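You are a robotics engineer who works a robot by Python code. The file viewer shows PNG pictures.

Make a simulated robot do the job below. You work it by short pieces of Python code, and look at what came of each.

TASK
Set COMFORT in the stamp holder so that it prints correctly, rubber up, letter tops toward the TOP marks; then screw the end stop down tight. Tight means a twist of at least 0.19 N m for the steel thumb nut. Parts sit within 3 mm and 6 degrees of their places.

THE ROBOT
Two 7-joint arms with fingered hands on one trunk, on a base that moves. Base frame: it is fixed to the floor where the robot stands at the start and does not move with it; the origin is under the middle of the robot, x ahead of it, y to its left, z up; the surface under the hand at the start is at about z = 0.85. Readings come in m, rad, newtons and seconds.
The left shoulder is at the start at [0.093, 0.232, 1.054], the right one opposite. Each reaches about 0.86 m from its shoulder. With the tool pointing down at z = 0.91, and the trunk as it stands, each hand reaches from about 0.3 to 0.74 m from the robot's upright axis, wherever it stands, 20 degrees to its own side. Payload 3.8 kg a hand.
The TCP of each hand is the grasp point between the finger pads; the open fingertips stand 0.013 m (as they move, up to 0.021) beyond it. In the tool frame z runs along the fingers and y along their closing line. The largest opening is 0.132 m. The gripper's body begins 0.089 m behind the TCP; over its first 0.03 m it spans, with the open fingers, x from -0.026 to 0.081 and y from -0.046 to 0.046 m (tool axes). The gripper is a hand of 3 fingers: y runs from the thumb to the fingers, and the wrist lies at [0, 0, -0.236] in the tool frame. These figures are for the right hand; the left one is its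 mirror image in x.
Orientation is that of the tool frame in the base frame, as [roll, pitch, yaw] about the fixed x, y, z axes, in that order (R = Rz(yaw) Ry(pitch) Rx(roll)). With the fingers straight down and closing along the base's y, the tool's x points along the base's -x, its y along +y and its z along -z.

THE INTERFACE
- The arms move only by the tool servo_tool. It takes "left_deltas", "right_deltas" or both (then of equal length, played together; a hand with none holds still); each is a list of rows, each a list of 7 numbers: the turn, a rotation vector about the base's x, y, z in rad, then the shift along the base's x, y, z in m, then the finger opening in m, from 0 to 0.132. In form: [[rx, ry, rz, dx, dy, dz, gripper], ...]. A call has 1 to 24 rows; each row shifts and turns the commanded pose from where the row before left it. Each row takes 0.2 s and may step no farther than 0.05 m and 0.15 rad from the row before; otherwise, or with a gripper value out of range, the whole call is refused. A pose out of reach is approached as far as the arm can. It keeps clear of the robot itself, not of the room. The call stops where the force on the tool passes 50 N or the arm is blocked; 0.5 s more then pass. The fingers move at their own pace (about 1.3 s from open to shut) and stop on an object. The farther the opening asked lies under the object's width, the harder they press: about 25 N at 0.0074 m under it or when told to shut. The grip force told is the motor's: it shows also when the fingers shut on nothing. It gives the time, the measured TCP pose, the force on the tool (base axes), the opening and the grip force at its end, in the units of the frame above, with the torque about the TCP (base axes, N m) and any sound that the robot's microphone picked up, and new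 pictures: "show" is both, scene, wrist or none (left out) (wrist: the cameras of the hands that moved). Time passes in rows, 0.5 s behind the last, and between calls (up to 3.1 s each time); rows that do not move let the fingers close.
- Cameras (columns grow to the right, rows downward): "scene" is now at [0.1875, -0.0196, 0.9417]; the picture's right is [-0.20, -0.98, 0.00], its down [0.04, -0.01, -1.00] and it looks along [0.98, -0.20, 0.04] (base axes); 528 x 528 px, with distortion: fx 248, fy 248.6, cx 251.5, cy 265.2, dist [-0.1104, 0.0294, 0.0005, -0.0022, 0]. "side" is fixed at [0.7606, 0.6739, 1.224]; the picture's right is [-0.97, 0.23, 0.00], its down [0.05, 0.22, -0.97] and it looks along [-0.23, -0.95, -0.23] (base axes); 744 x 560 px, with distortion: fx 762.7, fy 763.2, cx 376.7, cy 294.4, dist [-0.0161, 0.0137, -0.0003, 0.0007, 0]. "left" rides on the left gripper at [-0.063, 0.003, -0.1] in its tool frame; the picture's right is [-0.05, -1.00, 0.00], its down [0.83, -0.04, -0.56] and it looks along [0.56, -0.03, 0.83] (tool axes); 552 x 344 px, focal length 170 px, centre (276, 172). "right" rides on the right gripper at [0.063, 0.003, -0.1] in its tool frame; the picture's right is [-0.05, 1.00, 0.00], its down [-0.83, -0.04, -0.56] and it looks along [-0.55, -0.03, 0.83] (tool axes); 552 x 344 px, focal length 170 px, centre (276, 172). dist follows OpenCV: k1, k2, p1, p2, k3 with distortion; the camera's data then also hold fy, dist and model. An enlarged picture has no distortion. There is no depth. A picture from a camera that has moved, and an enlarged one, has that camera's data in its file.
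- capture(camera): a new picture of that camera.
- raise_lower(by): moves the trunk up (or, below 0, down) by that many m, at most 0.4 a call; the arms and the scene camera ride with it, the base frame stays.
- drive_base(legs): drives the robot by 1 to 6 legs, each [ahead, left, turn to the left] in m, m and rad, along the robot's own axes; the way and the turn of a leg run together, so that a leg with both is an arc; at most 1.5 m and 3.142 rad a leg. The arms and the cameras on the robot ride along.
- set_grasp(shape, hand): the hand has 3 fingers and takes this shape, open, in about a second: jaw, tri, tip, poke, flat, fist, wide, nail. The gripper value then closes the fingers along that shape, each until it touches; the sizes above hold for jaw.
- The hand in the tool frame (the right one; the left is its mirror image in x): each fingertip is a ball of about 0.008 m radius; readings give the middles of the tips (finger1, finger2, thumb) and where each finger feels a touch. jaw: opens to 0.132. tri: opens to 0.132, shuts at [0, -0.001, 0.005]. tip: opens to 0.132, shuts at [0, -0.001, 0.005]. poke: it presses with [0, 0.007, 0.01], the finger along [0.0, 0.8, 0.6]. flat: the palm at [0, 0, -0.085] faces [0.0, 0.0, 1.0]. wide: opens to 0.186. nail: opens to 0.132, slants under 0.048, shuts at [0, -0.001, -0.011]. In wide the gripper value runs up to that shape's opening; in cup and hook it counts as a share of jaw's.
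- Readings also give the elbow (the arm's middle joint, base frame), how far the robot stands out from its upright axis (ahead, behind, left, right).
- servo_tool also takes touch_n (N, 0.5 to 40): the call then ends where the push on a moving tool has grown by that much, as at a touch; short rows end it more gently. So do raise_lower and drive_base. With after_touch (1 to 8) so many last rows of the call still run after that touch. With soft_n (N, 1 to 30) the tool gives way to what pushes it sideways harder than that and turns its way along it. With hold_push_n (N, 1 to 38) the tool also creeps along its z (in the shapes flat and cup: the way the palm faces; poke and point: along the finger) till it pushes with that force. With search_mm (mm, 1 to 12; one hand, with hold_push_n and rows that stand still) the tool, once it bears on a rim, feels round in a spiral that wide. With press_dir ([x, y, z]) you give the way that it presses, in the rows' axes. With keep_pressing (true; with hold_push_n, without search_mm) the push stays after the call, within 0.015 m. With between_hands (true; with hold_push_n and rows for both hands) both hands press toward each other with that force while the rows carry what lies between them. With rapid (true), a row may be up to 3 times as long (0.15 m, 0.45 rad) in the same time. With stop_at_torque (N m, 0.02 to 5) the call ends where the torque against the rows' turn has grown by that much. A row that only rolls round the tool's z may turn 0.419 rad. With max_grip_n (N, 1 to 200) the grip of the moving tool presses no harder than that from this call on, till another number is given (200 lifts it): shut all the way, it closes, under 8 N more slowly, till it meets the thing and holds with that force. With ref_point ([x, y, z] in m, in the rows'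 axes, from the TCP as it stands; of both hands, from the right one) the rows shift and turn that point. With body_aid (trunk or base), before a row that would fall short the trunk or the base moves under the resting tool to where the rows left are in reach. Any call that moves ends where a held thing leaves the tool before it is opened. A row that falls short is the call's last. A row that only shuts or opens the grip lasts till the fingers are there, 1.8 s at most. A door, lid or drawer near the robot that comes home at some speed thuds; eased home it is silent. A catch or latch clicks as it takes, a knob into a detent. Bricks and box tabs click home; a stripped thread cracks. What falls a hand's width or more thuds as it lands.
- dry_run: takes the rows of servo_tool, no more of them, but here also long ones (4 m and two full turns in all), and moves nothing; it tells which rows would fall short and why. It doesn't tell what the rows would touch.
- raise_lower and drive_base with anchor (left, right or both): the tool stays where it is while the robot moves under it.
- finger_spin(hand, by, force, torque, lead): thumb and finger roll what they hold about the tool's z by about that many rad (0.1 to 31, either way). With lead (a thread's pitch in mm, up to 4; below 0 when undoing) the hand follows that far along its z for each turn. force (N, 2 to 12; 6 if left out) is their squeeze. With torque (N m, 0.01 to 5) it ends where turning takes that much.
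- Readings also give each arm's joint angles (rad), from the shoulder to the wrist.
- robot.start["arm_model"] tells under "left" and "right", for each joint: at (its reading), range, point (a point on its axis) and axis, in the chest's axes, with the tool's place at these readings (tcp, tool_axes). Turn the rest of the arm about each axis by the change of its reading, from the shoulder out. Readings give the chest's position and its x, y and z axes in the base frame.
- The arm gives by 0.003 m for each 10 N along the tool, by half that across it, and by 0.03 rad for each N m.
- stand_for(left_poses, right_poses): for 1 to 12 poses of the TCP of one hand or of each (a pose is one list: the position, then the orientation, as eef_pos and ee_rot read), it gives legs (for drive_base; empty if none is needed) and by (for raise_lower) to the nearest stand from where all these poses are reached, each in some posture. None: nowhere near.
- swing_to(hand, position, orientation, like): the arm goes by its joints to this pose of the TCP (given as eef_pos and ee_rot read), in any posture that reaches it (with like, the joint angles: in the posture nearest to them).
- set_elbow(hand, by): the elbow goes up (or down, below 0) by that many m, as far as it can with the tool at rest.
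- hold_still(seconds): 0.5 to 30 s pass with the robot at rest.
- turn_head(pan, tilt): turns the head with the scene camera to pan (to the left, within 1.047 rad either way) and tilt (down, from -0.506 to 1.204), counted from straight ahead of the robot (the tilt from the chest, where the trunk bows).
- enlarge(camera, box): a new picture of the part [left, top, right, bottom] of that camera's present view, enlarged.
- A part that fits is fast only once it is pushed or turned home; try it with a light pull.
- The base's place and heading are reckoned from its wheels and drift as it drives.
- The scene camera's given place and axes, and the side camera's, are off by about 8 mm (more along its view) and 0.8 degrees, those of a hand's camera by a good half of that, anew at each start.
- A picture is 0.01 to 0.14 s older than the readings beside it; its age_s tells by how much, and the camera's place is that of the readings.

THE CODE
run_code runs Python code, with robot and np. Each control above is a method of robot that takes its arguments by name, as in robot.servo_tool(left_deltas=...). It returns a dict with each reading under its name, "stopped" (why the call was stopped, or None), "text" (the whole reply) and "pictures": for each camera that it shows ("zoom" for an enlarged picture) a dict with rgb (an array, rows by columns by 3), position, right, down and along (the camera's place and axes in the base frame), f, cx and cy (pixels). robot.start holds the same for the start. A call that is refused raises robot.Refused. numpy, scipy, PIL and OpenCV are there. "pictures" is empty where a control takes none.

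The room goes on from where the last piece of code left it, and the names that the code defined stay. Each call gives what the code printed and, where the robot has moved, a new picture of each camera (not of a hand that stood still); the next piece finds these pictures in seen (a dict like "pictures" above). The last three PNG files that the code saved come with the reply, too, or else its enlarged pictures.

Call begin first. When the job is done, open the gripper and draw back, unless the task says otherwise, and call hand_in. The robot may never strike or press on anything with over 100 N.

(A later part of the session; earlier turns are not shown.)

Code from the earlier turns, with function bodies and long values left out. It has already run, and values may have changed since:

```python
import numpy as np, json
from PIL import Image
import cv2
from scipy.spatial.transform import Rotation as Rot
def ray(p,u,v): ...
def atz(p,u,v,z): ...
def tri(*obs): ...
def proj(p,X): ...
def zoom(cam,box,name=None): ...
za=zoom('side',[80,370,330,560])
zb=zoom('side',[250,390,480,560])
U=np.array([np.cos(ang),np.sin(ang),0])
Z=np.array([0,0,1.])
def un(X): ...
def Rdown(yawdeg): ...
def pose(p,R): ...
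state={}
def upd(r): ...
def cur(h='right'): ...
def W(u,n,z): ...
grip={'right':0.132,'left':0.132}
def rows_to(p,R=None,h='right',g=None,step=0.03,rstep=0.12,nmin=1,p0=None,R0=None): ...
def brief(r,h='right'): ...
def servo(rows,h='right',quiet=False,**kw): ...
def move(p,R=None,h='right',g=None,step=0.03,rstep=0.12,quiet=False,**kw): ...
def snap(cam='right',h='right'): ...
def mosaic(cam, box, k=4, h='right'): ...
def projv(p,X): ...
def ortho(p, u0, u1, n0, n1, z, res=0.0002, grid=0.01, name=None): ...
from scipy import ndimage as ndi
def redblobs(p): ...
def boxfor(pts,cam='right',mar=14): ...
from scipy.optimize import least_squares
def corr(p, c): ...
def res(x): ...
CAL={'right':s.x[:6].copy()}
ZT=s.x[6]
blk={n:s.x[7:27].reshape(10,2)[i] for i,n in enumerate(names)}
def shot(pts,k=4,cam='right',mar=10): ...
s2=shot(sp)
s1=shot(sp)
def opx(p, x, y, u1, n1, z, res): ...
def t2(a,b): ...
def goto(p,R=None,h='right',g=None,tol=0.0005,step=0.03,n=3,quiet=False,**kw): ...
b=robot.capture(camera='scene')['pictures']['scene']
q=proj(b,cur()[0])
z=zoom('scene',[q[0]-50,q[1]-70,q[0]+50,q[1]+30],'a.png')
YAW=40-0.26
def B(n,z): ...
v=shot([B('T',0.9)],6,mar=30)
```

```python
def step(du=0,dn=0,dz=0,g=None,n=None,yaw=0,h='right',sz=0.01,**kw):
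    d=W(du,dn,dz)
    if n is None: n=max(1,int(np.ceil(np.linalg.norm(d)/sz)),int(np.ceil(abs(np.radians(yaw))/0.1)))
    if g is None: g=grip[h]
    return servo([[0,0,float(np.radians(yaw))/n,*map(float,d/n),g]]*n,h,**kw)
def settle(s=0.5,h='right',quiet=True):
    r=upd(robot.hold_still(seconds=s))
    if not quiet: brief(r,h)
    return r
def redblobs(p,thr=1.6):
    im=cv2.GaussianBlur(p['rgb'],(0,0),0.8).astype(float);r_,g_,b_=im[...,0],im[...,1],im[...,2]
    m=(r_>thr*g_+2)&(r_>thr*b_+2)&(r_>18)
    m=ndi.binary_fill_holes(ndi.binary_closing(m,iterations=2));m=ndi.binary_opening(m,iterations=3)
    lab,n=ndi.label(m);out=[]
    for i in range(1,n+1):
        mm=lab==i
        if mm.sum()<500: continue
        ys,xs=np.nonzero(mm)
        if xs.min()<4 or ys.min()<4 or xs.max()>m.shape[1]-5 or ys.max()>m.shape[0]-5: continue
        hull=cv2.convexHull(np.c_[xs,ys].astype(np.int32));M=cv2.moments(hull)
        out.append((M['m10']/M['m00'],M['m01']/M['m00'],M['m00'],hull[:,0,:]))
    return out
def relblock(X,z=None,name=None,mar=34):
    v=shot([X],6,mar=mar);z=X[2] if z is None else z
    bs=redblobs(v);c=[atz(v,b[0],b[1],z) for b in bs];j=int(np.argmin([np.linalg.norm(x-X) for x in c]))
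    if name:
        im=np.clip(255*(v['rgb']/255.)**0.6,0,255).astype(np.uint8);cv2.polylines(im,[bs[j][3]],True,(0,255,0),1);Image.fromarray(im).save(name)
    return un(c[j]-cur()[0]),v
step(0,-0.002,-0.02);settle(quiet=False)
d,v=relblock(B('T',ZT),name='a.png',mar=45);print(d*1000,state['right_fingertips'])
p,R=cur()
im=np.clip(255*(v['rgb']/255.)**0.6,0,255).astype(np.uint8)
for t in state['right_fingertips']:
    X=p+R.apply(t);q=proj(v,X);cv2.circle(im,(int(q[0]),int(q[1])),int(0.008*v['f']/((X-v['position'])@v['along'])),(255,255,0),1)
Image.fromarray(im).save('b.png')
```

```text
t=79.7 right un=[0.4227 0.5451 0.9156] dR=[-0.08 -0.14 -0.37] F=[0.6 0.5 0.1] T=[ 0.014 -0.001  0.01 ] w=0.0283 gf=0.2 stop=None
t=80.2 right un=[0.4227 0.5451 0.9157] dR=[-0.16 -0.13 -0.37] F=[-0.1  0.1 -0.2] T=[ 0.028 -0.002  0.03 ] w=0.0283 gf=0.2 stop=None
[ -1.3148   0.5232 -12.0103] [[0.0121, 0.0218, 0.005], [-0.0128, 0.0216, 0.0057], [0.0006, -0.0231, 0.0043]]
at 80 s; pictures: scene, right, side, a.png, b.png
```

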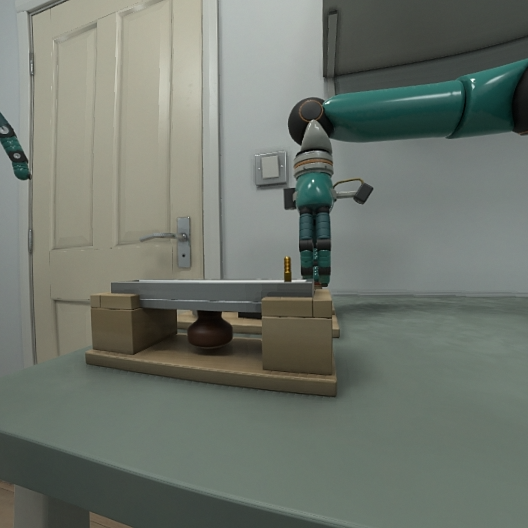

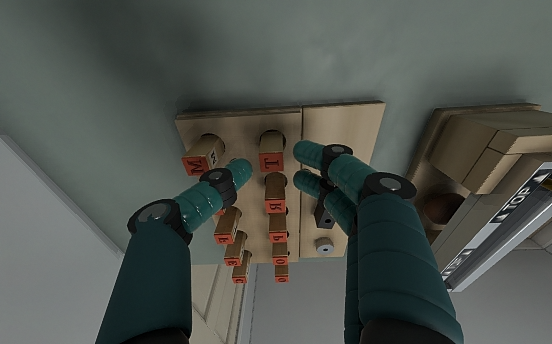

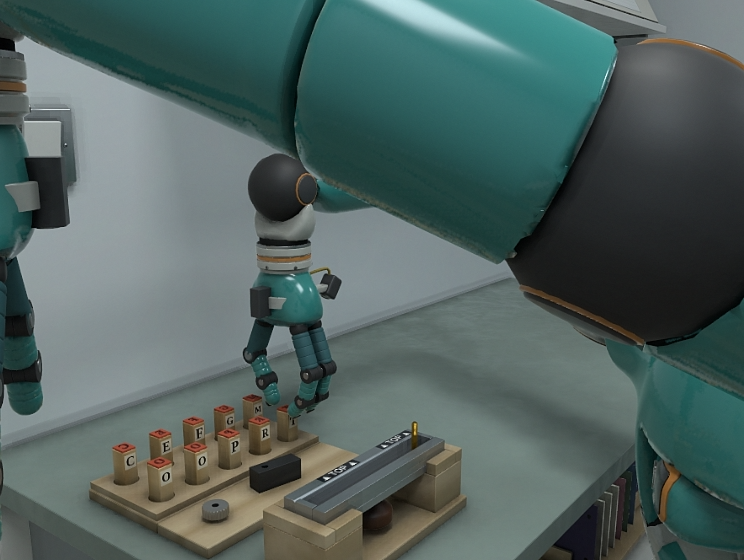

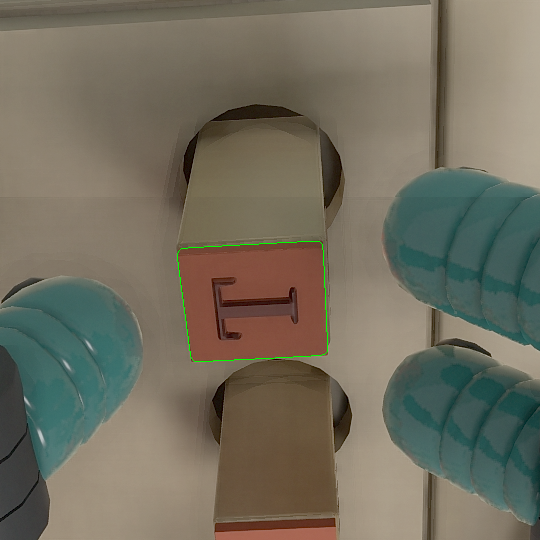

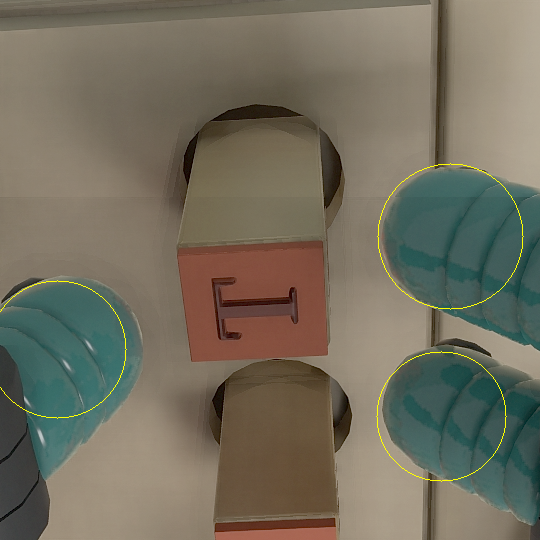

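```python
step(-0.0012,0.0003,0)
r=step(0,0,-0.0175,sz=0.006,touch_n=3);settle(quiet=False)
d,v=relblock(B('T',ZT),name='a.png',mar=45);print(d*1000)
if not r['stopped']:
    r=step(g=0.0,max_grip_n=8);settle(quiet=False);print(r['text'])
    d,v=relblock(B('T',ZT),name='b.png',mar=45);print(d*1000)
```

```text
t=80.7 right un=[0.422  0.5451 0.9169] dR=[-0.08 -0.22 -0.37] F=[ 1.   0.4 -0.5] T=[-0.024 -0.033 -0.04 ] w=0.0283 gf=0.1 stop=None
t=81.8 right un=[0.4214 0.5446 0.8996] dR=[-0.16 -0.13 -0.37] F=[-0.1 -0.3  0.3] T=[ 0.006 -0.008 -0.02 ] w=0.0283 gf=0.1 stop=None
t=82.3 right un=[0.4215 0.5445 0.8999] dR=[-0.16 -0.13 -0.37] F=[ 0.4 -0.6  0.3] T=[0.015 0.013 0.01 ] w=0.0283 gf=0.1 stop=None
[0.0261 1.5254 3.7897]
t=83.8 right un=[0.4215 0.5445 0.8999] dR=[-0.16 -0.13 -0.37] F=[ 0.4  1.5 -1. ] T=[-0.009 -0.021 -0.02 ] w=0.0132 gf=7.1 stop=None
t=84.3 right un=[0.4215 0.5445 0.8999] dR=[-0.16 -0.13 -0.37] F=[-0.3 -0.3  0.4] T=[ 0.027 -0.017  0.   ] w=0.0135 gf=5.6 stop=None
t: 83.8
left_eef_pos: [0.8614, 0.3013, 1.0724]
left_ee_rot: [-3.139, 0.002, -3.136]
left_contact_force: [-0.3, -0.5, -0.7]
left_mean force: [0.27, 0.11, 0.0]
left_ft_torque: [-0.02, -0.01, 0.0]
left_width: 0.1319
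left_grip_force: 0.0
left_shape: jaw
left_fingertips: [[-0.0124, 0.0743, 0.0049], [0.0124, 0.0739, 0.0045], [-0.0004, -0.0749, 0.0044]]
left_joint angles: [2.529, 0.677, -1.468, 0.733, 1.902, -1.913, 2.22]
left_elbow: [0.622, 0.447, 1.2003]
right_eef_pos: [0.6729, -0.1462, 0.8999]
right_ee_rot: [-3.138, 0.0, -2.45]
right_contact_force: [1.3, -0.9, -1.0]
right_mean force: [-0.07, -0.04, 0.14]
right_ft_torque: [-0.02, 0.01, -0.02]
right_width: 0.0132
right_grip_force: 7.1
right_shape: jaw
right_fingertips: [[0.0122, 0.0126, 0.0052], [-0.0119, 0.0133, 0.0054], [-0.0006, -0.0156, 0.0042]]
right_touch: [[0.0064, 0.0087, 0.0047], [-0.0098, 0.0084, 0.0046], [-0.0001, -0.0093, 0.0039]]
right_joint angles: [2.349, 1.805, -1.684, 2.082, 1.859, -1.525, -1.52]
right_elbow: [0.4326, -0.3275, 1.1364]
right joints allow a turn about the tool's z of: [4.538, -1.396]
trunk travel left (down, up): [-0.339, 0.142]
robot x, y, heading: [0.2404, 0.1999, 0.005]
stands out: [0.707, 0.28, 0.312, 0.604]
chest position: [0.2898, 0.2009, 1.0371]
chest axes: [[0.8662, 0.0033, -0.4998], [-0.0038, 1.0, 0.0], [0.4998, 0.0019, 0.8662]]
head pan, tilt: [-0.6, -0.002]
[0.693  0.6897 3.7897]
at 84 s; pictures: scene, right, side, a.png, b.png
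```

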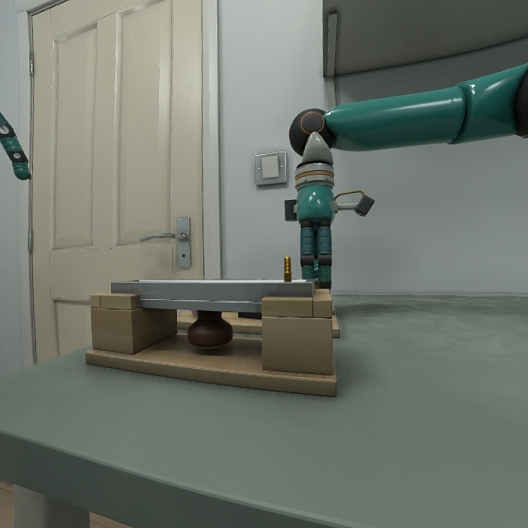

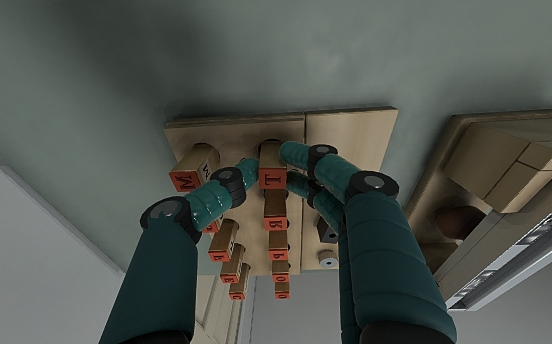

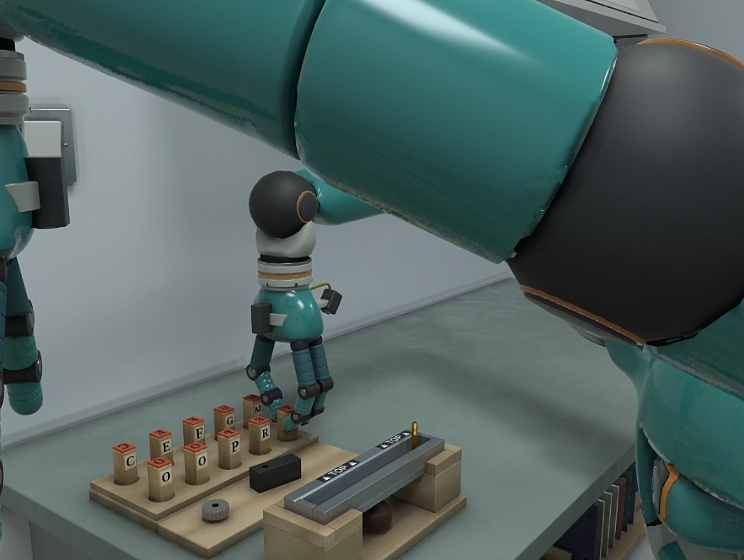

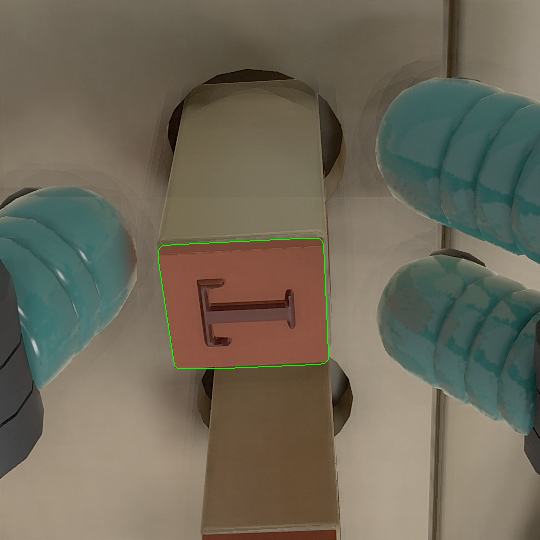

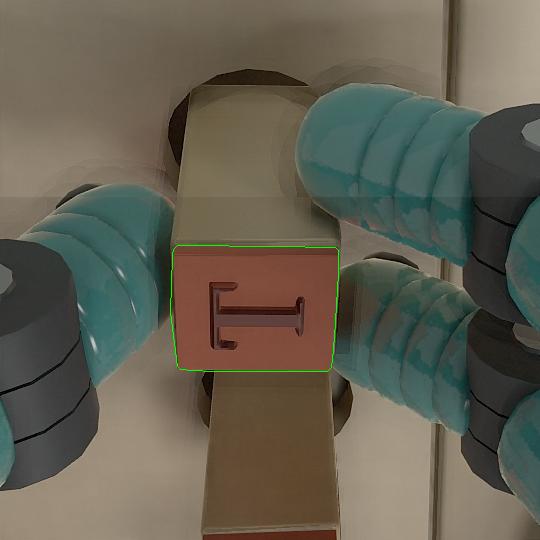

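```python
step(0,0,0.02,sz=0.005);step(0,0,0.07,sz=0.02)
move(W(0.575,0.359,0.985),Rdown(YAW),step=0.025);settle(quiet=False)
move(W(0.575,0.359,0.968));settle(quiet=False)
p,R=cur()
v=shot([p+W(0,0,0.005),p-W(0,0,0.05)],6,mar=30);vT=v
def bright(v,g=0.65): return np.clip(255*(v['rgb']/255.)**g,0,255).astype(np.uint8)
Image.fromarray(bright(v)).save('a.png')
def zoomat(cam,X,half,name=None):
    b=robot.capture(camera=cam)['pictures'][cam];q=proj(b,X);H,Wd=b['rgb'].shape[:2]
    hy=half*H/Wd;q=np.clip(q,[half,hy],[Wd-half,H-hy])
    return zoom(cam,[q[0]-half,q[1]-hy,q[0]+half,q[1]+hy],name)
zoomat('scene',p-W(0,0,0.03),44,'b.png');zoomat('side',p-W(0,0,0.03),80,'c.png');
```

```text
t=85.5 right un=[0.4215 0.5448 0.9183] dR=[-0.08 -0.22 -0.37] F=[-0.1  0.8  0.3] T=[-0.001 -0.014 -0.01 ] w=0.0136 gf=5.5 stop=None
t=86.9 right un=[0.4223 0.5451 0.9885] dR=[-0.08 -0.22 -0.37] F=[-0.1  0.7  0.3] T=[-0.004 -0.042  0.   ] w=0.0133 gf=5.5 stop=None
t=89.3 right un=[0.5727 0.359  0.9836] dR=[-0.11  0.36  0.03] F=[-0.3  0.4  0.6] T=[0.023 0.019 0.01 ] w=0.0125 gf=6.1 stop=None
t=89.8 right un=[0.5724 0.3592 0.9835] dR=[0.05 0.34 0.03] F=[ 0.2  0.1 -0.3] T=[-0.024 -0.033  0.03 ] w=0.0115 gf=6.5 stop=None
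t=90.4 right un=[0.5769 0.3594 0.968 ] dR=[-0.02  0.43  0.03] F=[ 0.2  0.4 -0.3] T=[-0.008 -0.006 -0.03 ] w=0.0107 gf=7.0 stop=None
t=90.9 right un=[0.5767 0.3592 0.9682] dR=[0.05 0.34 0.03] F=[-0.4 -0.2  0. ] T=[-0.014  0.001  0.02 ] w=0.0106 gf=7.1 stop=None
at 91 s; pictures: scene, right, side, a.png, b.png, c.png
```

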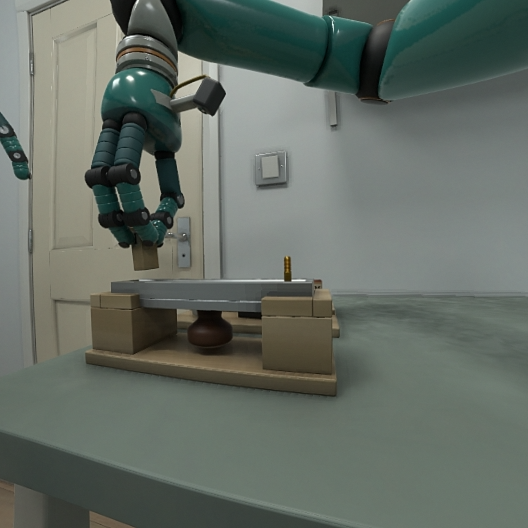

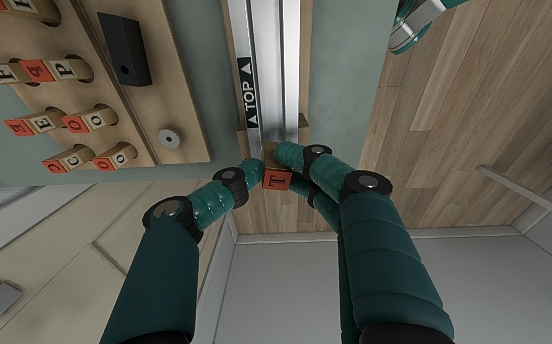

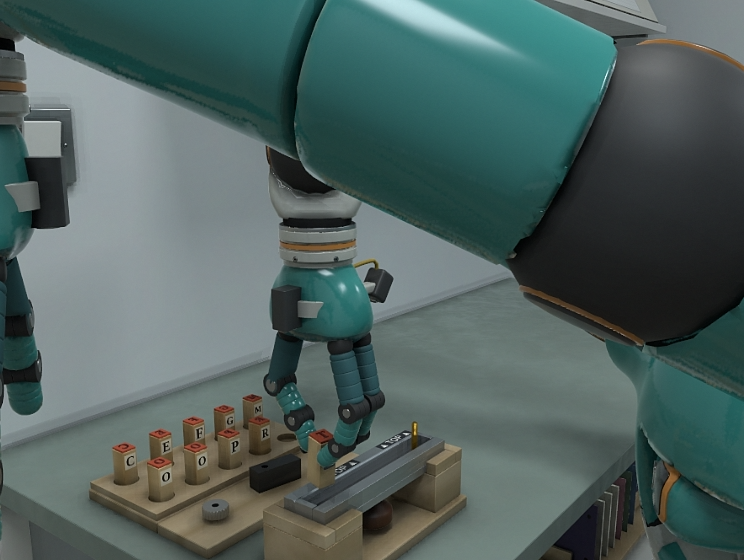

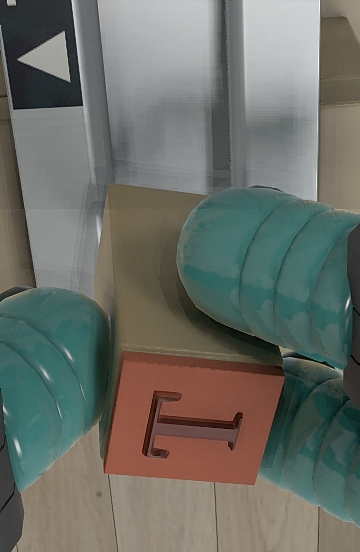

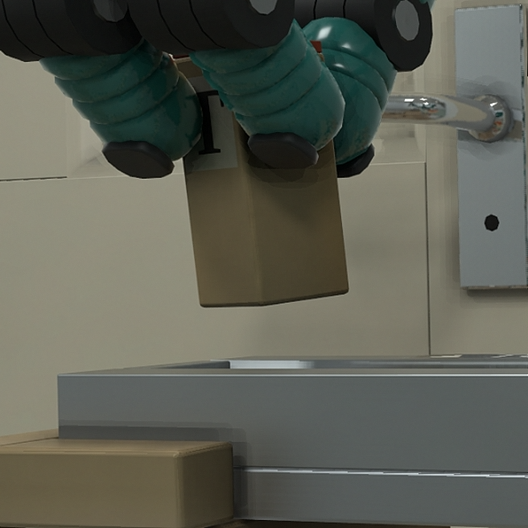

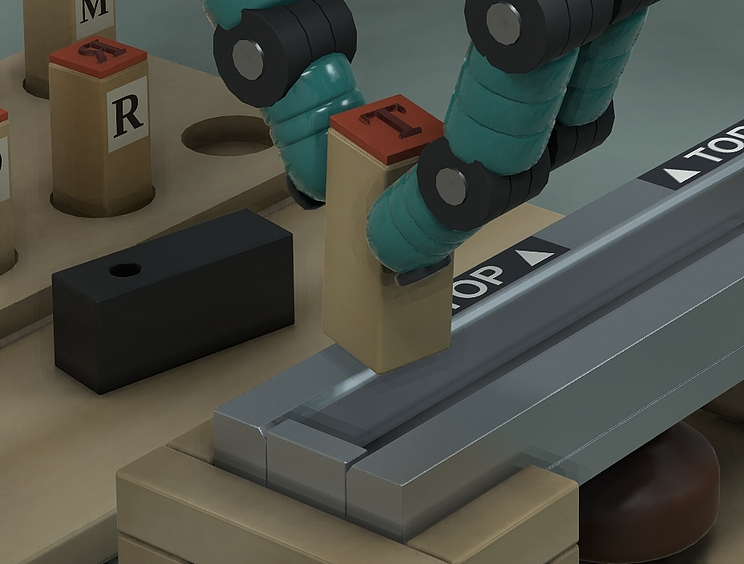

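```python
# calibrate the side camera on known points
sobs=[(zb,(110,352),W(0.600,0.381,0.92)),(zb,(241,404),W(0.600,0.337,0.92)),(zb,(629,167),W(0.421,0.3363,0.92)),(zb,(510,133),W(0.421,0.3803,0.92)),
      (za,(403,400),W(0.5849,0.4839,0.8734)),(za,(549,285),W(0.513,0.4907,0.8832))]
guess=dict(C=(132,228),E=(239,186),F=(338,149),G=(429,114),M=(514,79),O1=(237,273),O2=(345,227),P=(443,186),R=(533,150),T=(616,114))
bs=redblobs(za)
for n,uv in guess.items():
    b=min(bs,key=lambda b:np.hypot(b[0]-uv[0],b[1]-uv[1]));sobs.append((za,b[:2],B(n,ZT)))
f=lambda c:np.r_[np.concatenate([proj(corr(p,c),X)-uv for p,uv,X in sobs]),c/np.array([.02]*3+[.03]*3)]
s=least_squares(f,np.zeros(6),x_scale=0.001);print(s.x,s.fun.round(1));CAL['side']=s.x
p,R=cur()
sz=corr(zoomat('side',p-W(0,0,0.03),80),CAL['side'])
v=shot([p+W(0,0,0.005),p-W(0,0,0.05)],6,mar=30);Image.fromarray(bright(v)).save('a.png')
def blockpt(x,q): # x: top centre (u,n,z) and rotation vector in u,n,z parts ; q in block axes
    Rb=Rot.from_rotvec(W(*x[3:6]));return W(*x[:3])+Rb.apply(W(*q))
a,b=0.0076,0.0086
def fT(x):
    H=x[6]
    o=[(vT,(122,363),(-a,b,0)),(vT,(283,377),(-a,-b,0)),(vT,(253,483),(a,-b,0)),(vT,(104,473),(a,b,0)),(vT,(108,185),(-0.0079,0.0089,-H)),
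       (sz,(329,117),(a,b,0)),(sz,(401,95),(-a,b,0)),(sz,(389,155),(a,-b,0)),(sz,(323,333),(0.0079,0.0089,-H)),(sz,(379,372),(0.0079,-0.0089,-H)),(sz,(450,346),(-0.0079,-0.0089,-H))]
    out=[]
    for pp,uv,q in o:
        X=blockpt(x,q)
        if pp is sz: X=X+x[7:10]
        out+=list(proj(pp,X)-uv)
    return np.r_[out,x[7:10]/0.0007]
s=least_squares(fT,np.r_[un(p)+[0,0,0.005],0,0,0,0.04,0,0,0],x_scale=0.001)
print(s.x,np.degrees(s.x[3:6]),s.fun.round(1));xT=s.x
print('tcp',un(p),'bottom',un(blockpt(xT,(0,0,-xT[6]))))
```

```text
[-0.003   0.0041  0.0039  0.0094 -0.0001 -0.0005] [-0.9  0.6 -0.   0.1  1.1 -0.  -0.7 -0.2  0.5 -0.2  1.  -0.3  0.4 -0.2 -0.4  0.  -0.4  0.3 -0.5  0.5 -0.3  0.6  0.4 -0.7  0.2 -0.3  0.2 -0.1 -0.
 -0.1 -0.5 -0.1 -0.1  0.2  0.2  0.3 -0.  -0. ]
[ 0.5788  0.356   0.9741 -0.0935 -0.0237 -0.228   0.0424 -0.0001 -0.0001 -0.0007] [ -5.3551  -1.3608 -13.0632] [ 0.5 -1.  -0.7 -0.6 -0.   0.8  0.1  0.2  0.1  0.7  0.6 -0.4 -1.1 -1.3 -1.1  0.9 -1.9 -2.7  1.1  2.6  2.3  0.6 -0.2 -0.2 -0.9]
tcp [0.5767 0.3592 0.9682] bottom [0.5774 0.3598 0.9319]
at 91 s; pictures: a.png
```

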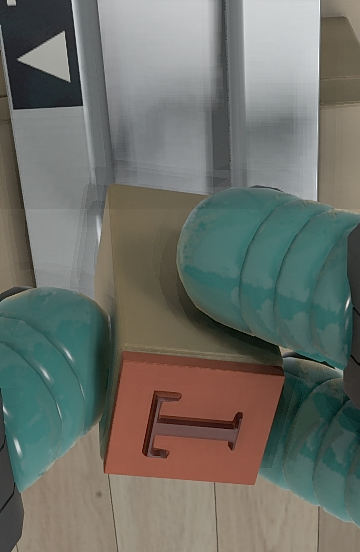

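```python
def about(Rc,pivot,target,n=3,h='right',**kw):
    # turn the hand by Rc round pivot and bring pivot to target
    p,R=cur(h);pn=target+Rc.apply(p-pivot)
    return servo(rows_to(pn,Rc*R,h,nmin=n),h,**kw)
Rb=Rot.from_rotvec(W(*xT[3:6]));Rc=Rot.from_euler('z',-0.26,degrees=True)*Rb.inv()
bot=blockpt(xT,(0,0,-xT[6]))
inhand=(cur()[1].inv().apply(bot-cur()[0]),cur()[1].inv()*Rb)
r=about(Rc,bot,W(0.579,0.359,0.925))
def drawbox(v,pb,Rb,H=0.0424,a=0.008,b=0.009,im=None,col=(0,255,0)):
    if im is None: im=bright(v)
    c=[pb+Rb.apply(W(i*a,j*b,k*H)) for k in(0,1) for i,j in((-1,-1),(1,-1),(1,1),(-1,1))]
    q=[tuple(np.round(proj(v,x)*16).astype(int)) for x in c]
    for i,j in[(0,1),(1,2),(2,3),(3,0),(4,5),(5,6),(6,7),(7,4),(0,4),(1,5),(2,6),(3,7)]: cv2.line(im,q[i],q[j],col,1,cv2.LINE_AA,4)
    return im
p,R=cur();pb=p+R.apply(inhand[0]);print(un(pb))
v=shot([p+W(0,0,0.005),p-W(0,0,0.05)],6,mar=30);Image.fromarray(drawbox(v,pb,R*inhand[1])).save('a.png')
sz=corr(zoomat('side',p-W(0,0,0.03),70),CAL['side']);Image.fromarray(drawbox(sz,pb,R*inhand[1])).save('b.png')
zoomat('scene',p-W(0,0,0.03),44,'c.png');
```

```text
t=91.9 right un=[0.5779 0.3619 0.961 ] dR=[ 4.91  2.98 12.64] F=[ 0.1 -0.4 -0.3] T=[-0.005  0.022  0.04 ] w=0.0117 gf=7.7 stop=None
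[0.579  0.3588 0.9248]
at 92 s; pictures: scene, right, side, a.png, b.png, c.png
```

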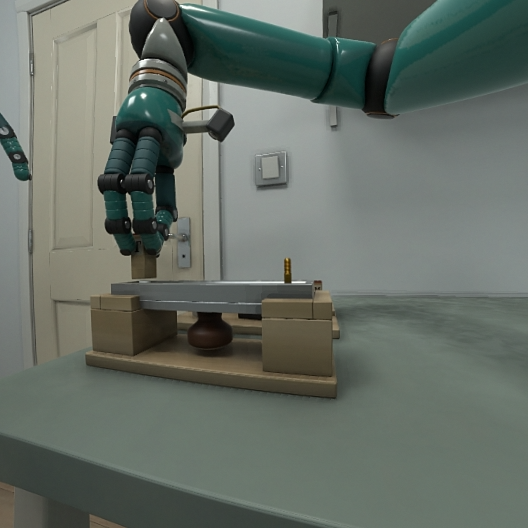

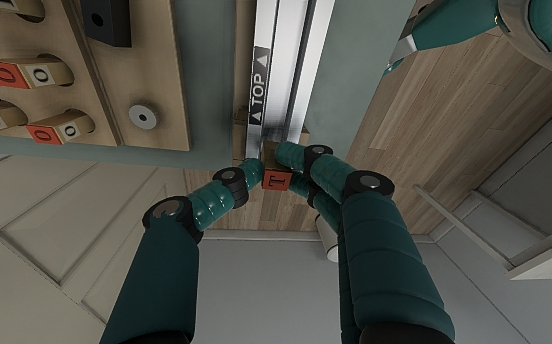

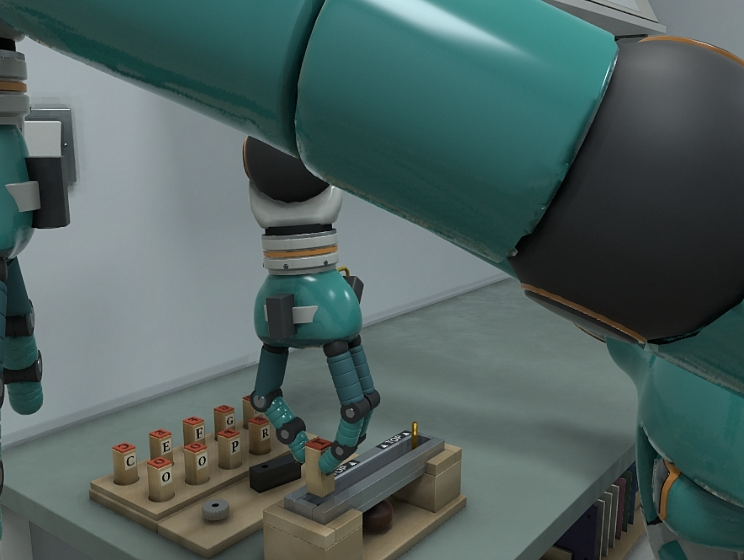

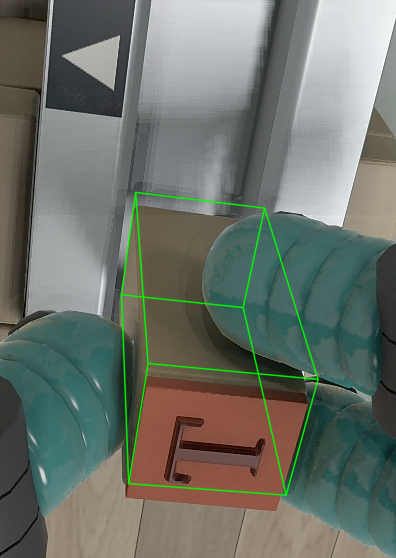

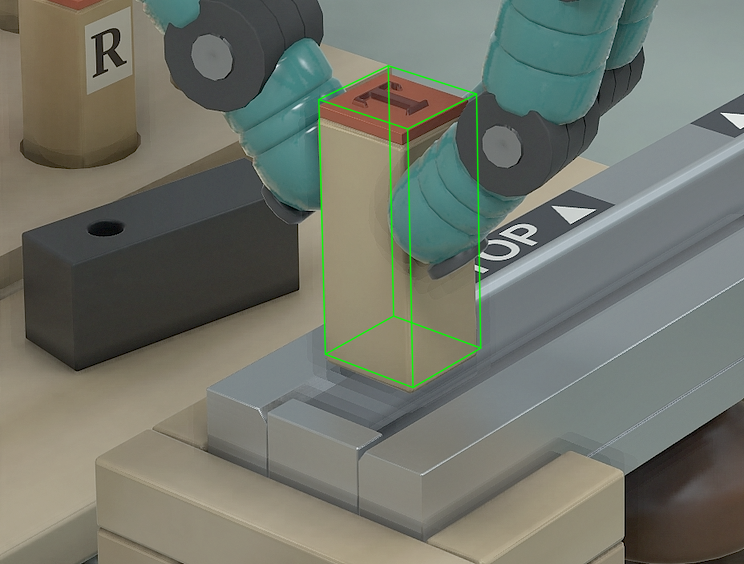

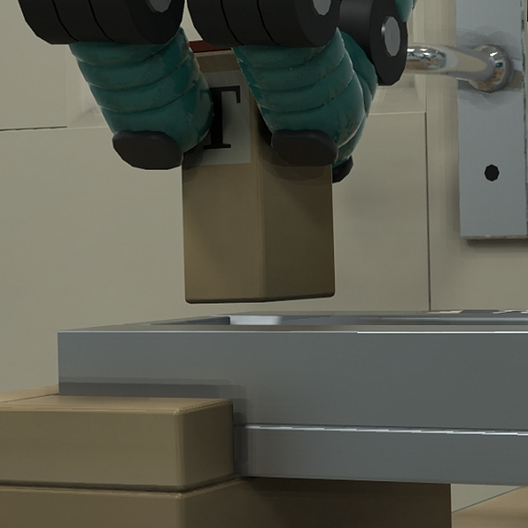

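```python
r=step(0,0.0002,-0.021,sz=0.003,touch_n=3);settle(quiet=False)
def look(half=70):
    p,R=cur()
    v=shot([p+W(0,0,0.005),p-W(0,0,0.05)],6,mar=30);Image.fromarray(bright(v)).save('a.png')
    sz=corr(zoomat('side',p-W(0,0,0.02),half,'b.png'),CAL['side'])
    sc=zoomat('scene',p-W(0,0,0.015),44,'c.png')
    return v,sz,sc
p,R=cur();print(un(p+R.apply(inhand[0])))
v,sz,sc=look()
```

```text
t=94.2 right un=[0.5772 0.3612 0.9424] dR=[ 4.83  2.81 12.58] F=[-0.1  0.1  2.3] T=[-0.004  0.036 -0.01 ] w=0.0107 gf=8.2 stop=stopped in row 8 (right hand): the force on the tool changed by as much as was asked; the commanded pose now lies on the row's line, as far along as the tool got
t=94.8 right un=[0.5772 0.3612 0.9424] dR=[ 4.83  2.81 12.58] F=[ 0.3 -0.5  0.5] T=[-0.035  0.01   0.   ] w=0.0107 gf=8.1 stop=None
[0.5784 0.3582 0.9062]
at 95 s; pictures: scene, right, side, a.png, b.png, c.png
```

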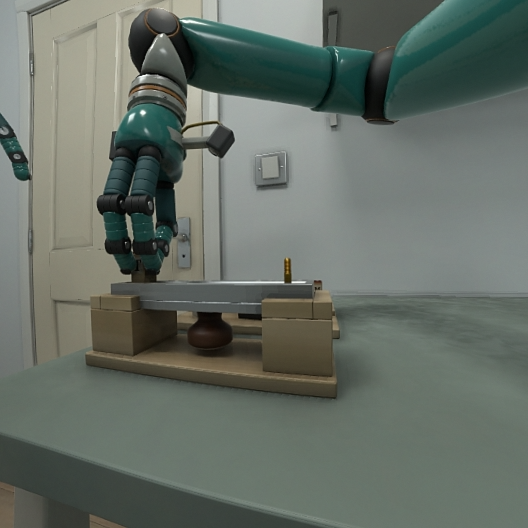

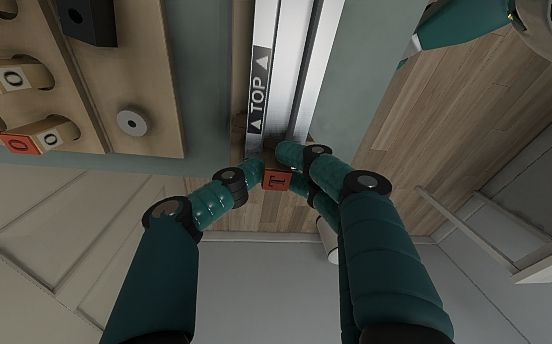

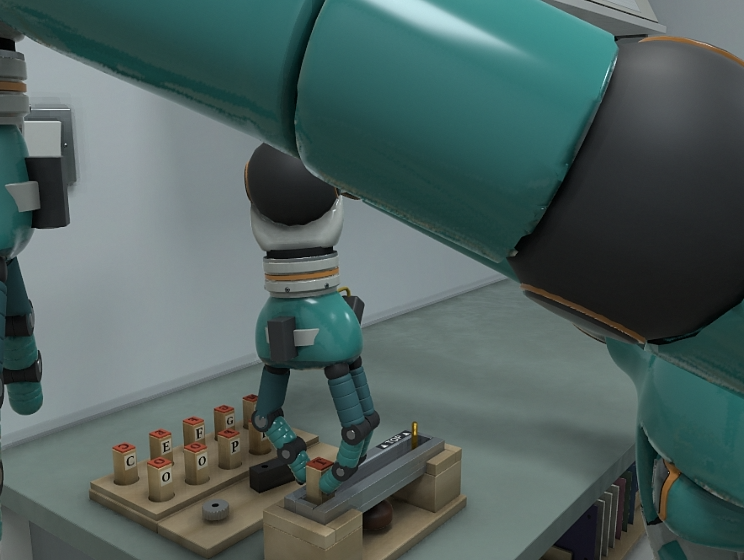

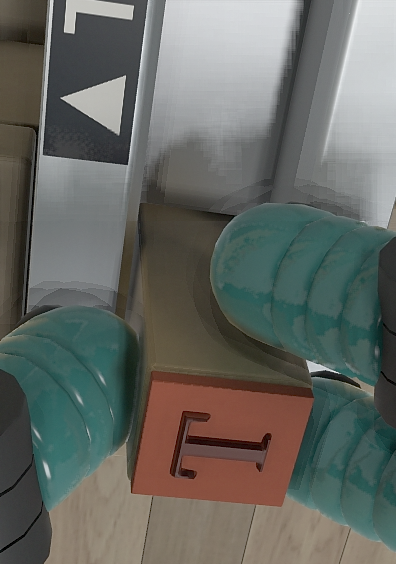

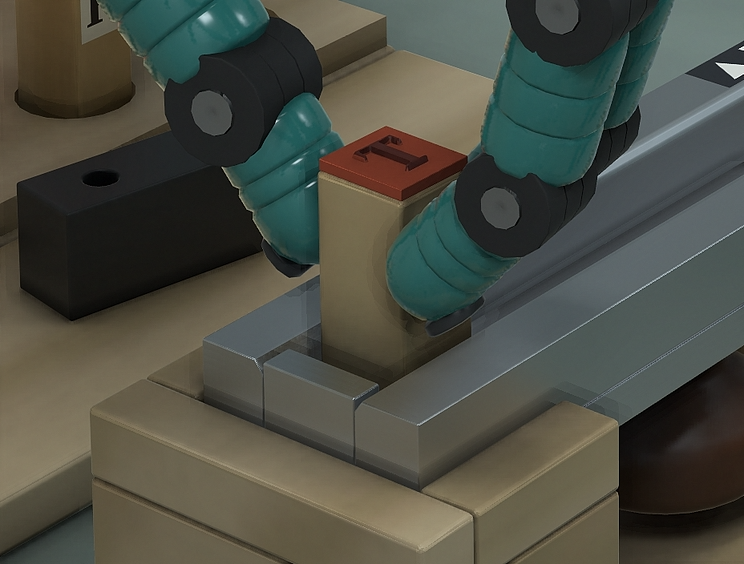

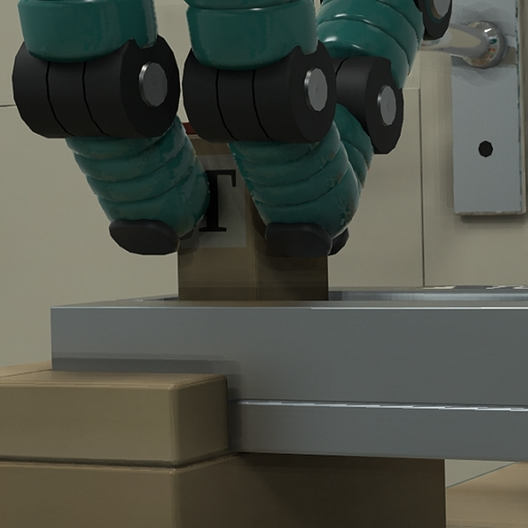

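```python
ZH=0.906+0.0414
def hblocks(v,z=None):
    return [un(atz(v,b[0],b[1],ZH if z is None else z))[:2] for b in redblobs(v)]
print(hblocks(v),hblocks(sz))
step(0,0,0.0005)
r=step(0.007,0,0,sz=0.001,touch_n=2);settle(quiet=False)
v,sz,sc=look();print(hblocks(v),hblocks(sz))
```

```text
[array([0.5799, 0.3579])] [array([0.5784, 0.3598])]
t=95.1 right un=[0.5772 0.3612 0.9424] dR=[ 4.83  2.81 12.58] F=[-0.1  0.2  1.2] T=[0.018 0.041 0.02 ] w=0.0107 gf=7.8 stop=None
t=97.0 right un=[0.5839 0.3616 0.9427] dR=[ 4.83  2.81 12.58] F=[ 0.1 -0.2  1. ] T=[ 0.013 -0.015  0.03 ] w=0.0114 gf=8.3 stop=None
t=97.5 right un=[0.5838 0.3617 0.9427] dR=[ 4.83  2.81 12.58] F=[-0.3  0.2  2.5] T=[ 0.024 -0.045 -0.01 ] w=0.0114 gf=7.7 stop=None
[array([0.5885, 0.3592])] [array([0.5847, 0.361 ])]
at 98 s; pictures: scene, right, side, a.png, b.png, c.png
```

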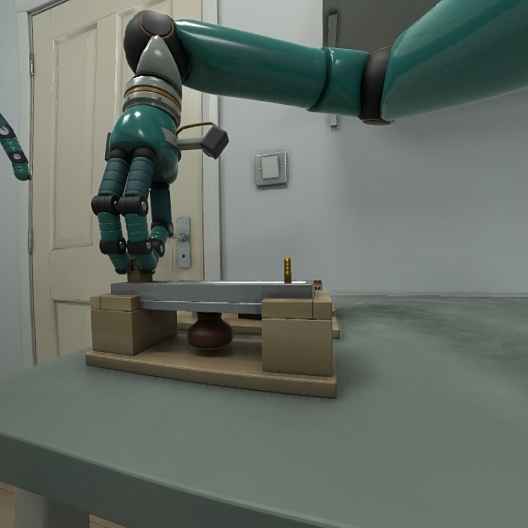

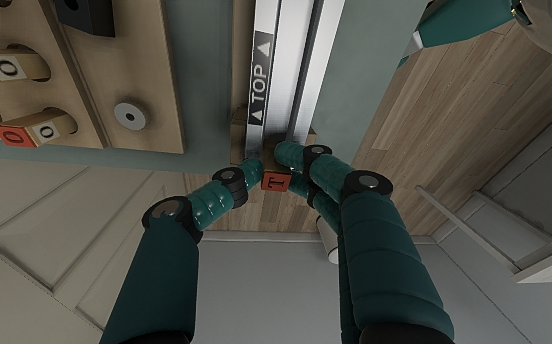

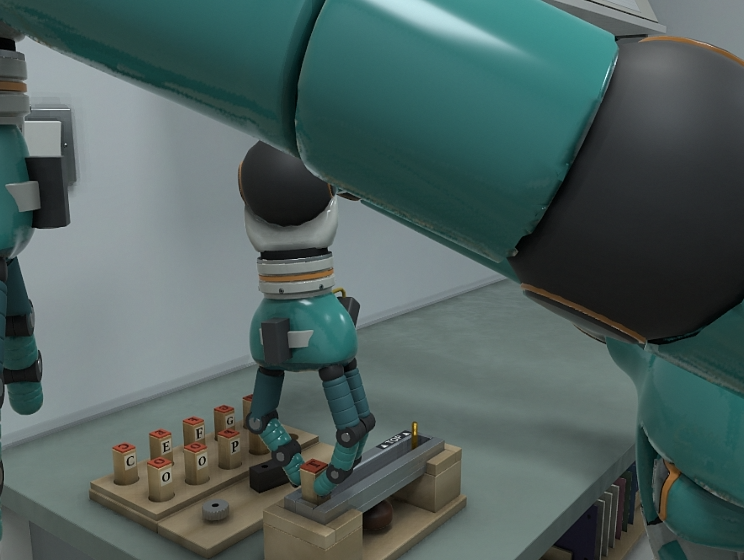

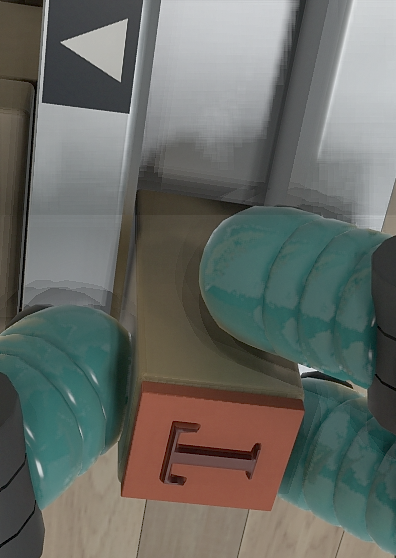

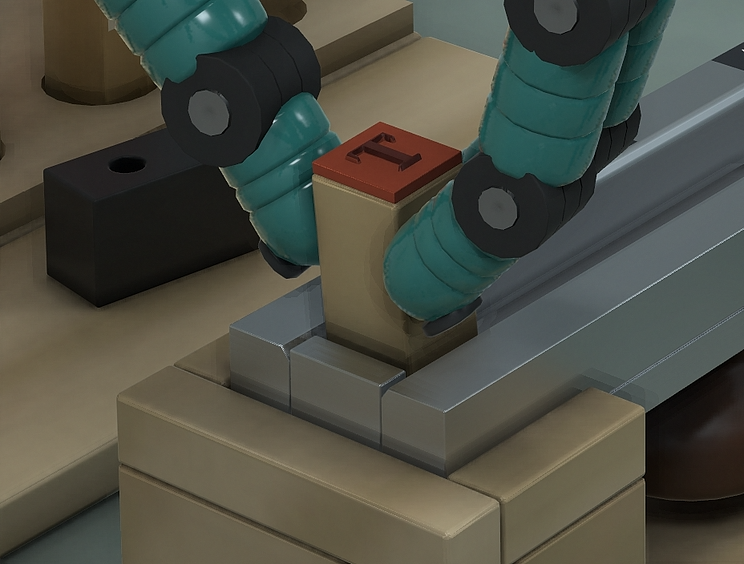

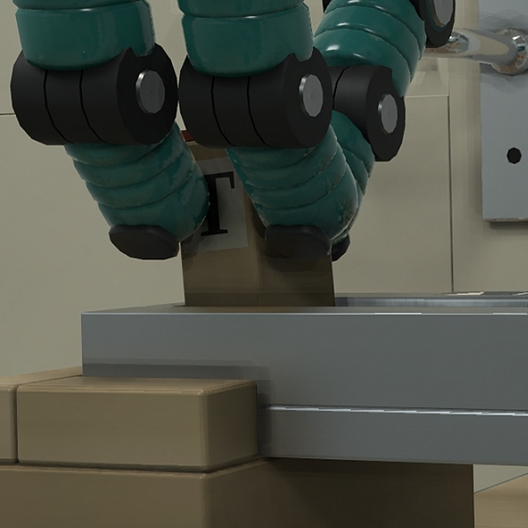

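```python
step(0,0,0.0015)
top=W(0.587,0.359,0.95)
Rc=Rot.from_rotvec(np.cross(-Z,U)*np.radians(4.6))
r=about(Rc,top,top)
v,sz,sc=look();print(hblocks(v),hblocks(sz))
```

```text
t=97.9 right un=[0.5837 0.3607 0.9442] dR=[ 4.83  2.81 12.58] F=[ 0.7 -0.3 -0.4] T=[-0.017 -0.027  0.02 ] w=0.0113 gf=8.2 stop=None
t=98.8 right un=[0.5836 0.3605 0.9449] dR=[ 7.35 -1.02 12.9 ] F=[-1.3  0.8 -0.5] T=[-0.04  -0.046  0.01 ] w=0.0115 gf=7.8 stop=None
[array([0.5875, 0.3581])] [array([0.5821, 0.3637])]
at 99 s; pictures: scene, right, side, a.png, b.png, c.png
```

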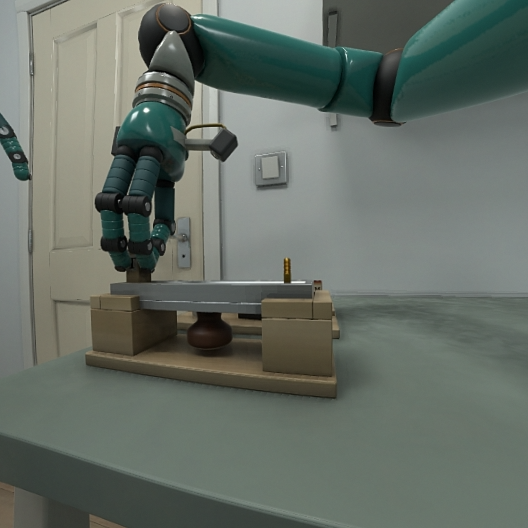

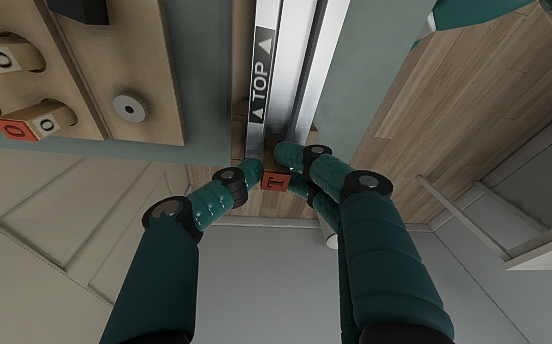

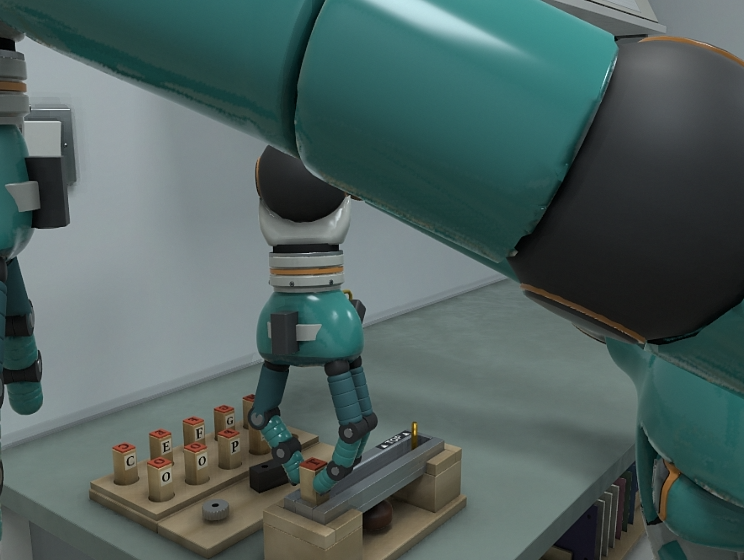

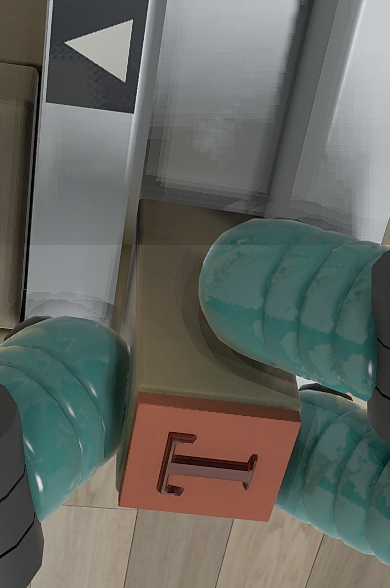

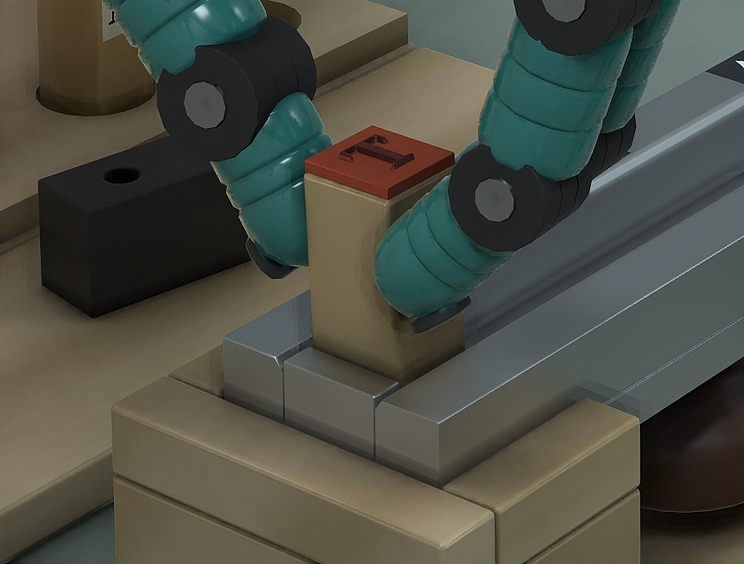

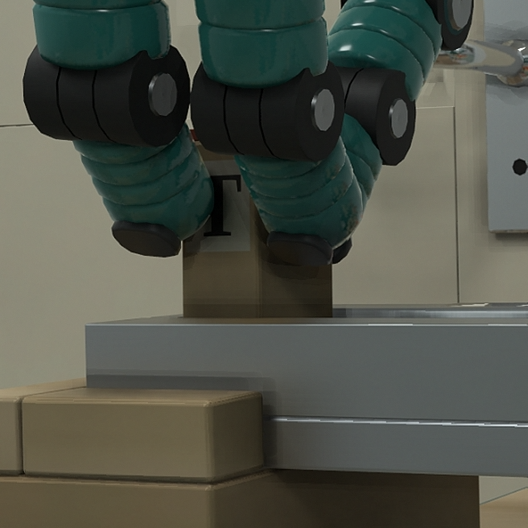

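```python
step(0,0,-0.0016,sz=0.001,touch_n=2)
step(g=0.02,n=1);step(g=0.03,n=1)
step(0,0,0.035,sz=0.01)
move(W(0.58,0.359,0.99),Rdown(YAW));settle()
def survey(name='a.png',z=None):
    v=shot([W(u,n,z_) for u in(0.47,0.60) for n in(0.345,0.373) for z_ in(0.92,0.95)],6,mar=6)
    print('blocks',[(b*1000).round(1).tolist() for b in sorted(hblocks(v),key=lambda b:-b[0])])
    return v
v=survey();ortho(v,0.54,0.61,0.335,0.385,ZH+0.001,0.0001,grid=0.005,name='a.png')
sz=corr(zoomat('side',W(0.58,0.359,0.93),62,'b.png'),CAL['side']);print(hblocks(sz))
b=redblobs(v)[0];b2=redblobs(sz)[0];X,e=tri((v,b[0],b[1]),(sz,b2[0],b2[1]));print(un(X),e)
```

```text
t=99.6 right un=[0.5831 0.3623 0.9437] dR=[ 7.44 -1.1  12.9 ] F=[-1.7 -0.9  0. ] T=[ 0.004 -0.036  0.02 ] w=0.012 gf=7.7 stop=None
t=100.8 right un=[0.5836 0.3624 0.9432] dR=[ 7.44 -1.1  12.9 ] F=[-0.6 -0.1  0.4] T=[-0.001 -0.014  0.01 ] w=0.0204 gf=0.2 stop=None
t=101.5 right un=[0.5836 0.3624 0.9433] dR=[ 7.44 -1.1  12.9 ] F=[-0.1  0.2 -0.8] T=[-0.023 -0.019 -0.01 ] w=0.0292 gf=0.1 stop=None
t=102.7 right un=[0.5844 0.3616 0.9779] dR=[ 7.4  -1.14 12.9 ] F=[ 0.2 -0.7 -0.2] T=[-0.038 -0.032  0.   ] w=0.0296 gf=0.0 stop=None
t=103.7 right un=[0.581  0.3584 0.9904] dR=[ 0.13 -0.12 -0.15] F=[-0.1  1.1 -0.3] T=[-0.021  0.009 -0.02 ] w=0.0295 gf=0.0 stop=None
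blocks [[585.4, 357.1]]
[array([0.5848, 0.3599])]
[0.5857 0.3579 0.948 ] [0.001, 0.001]
at 104 s; pictures: scene, right, side, a.png, b.png
```

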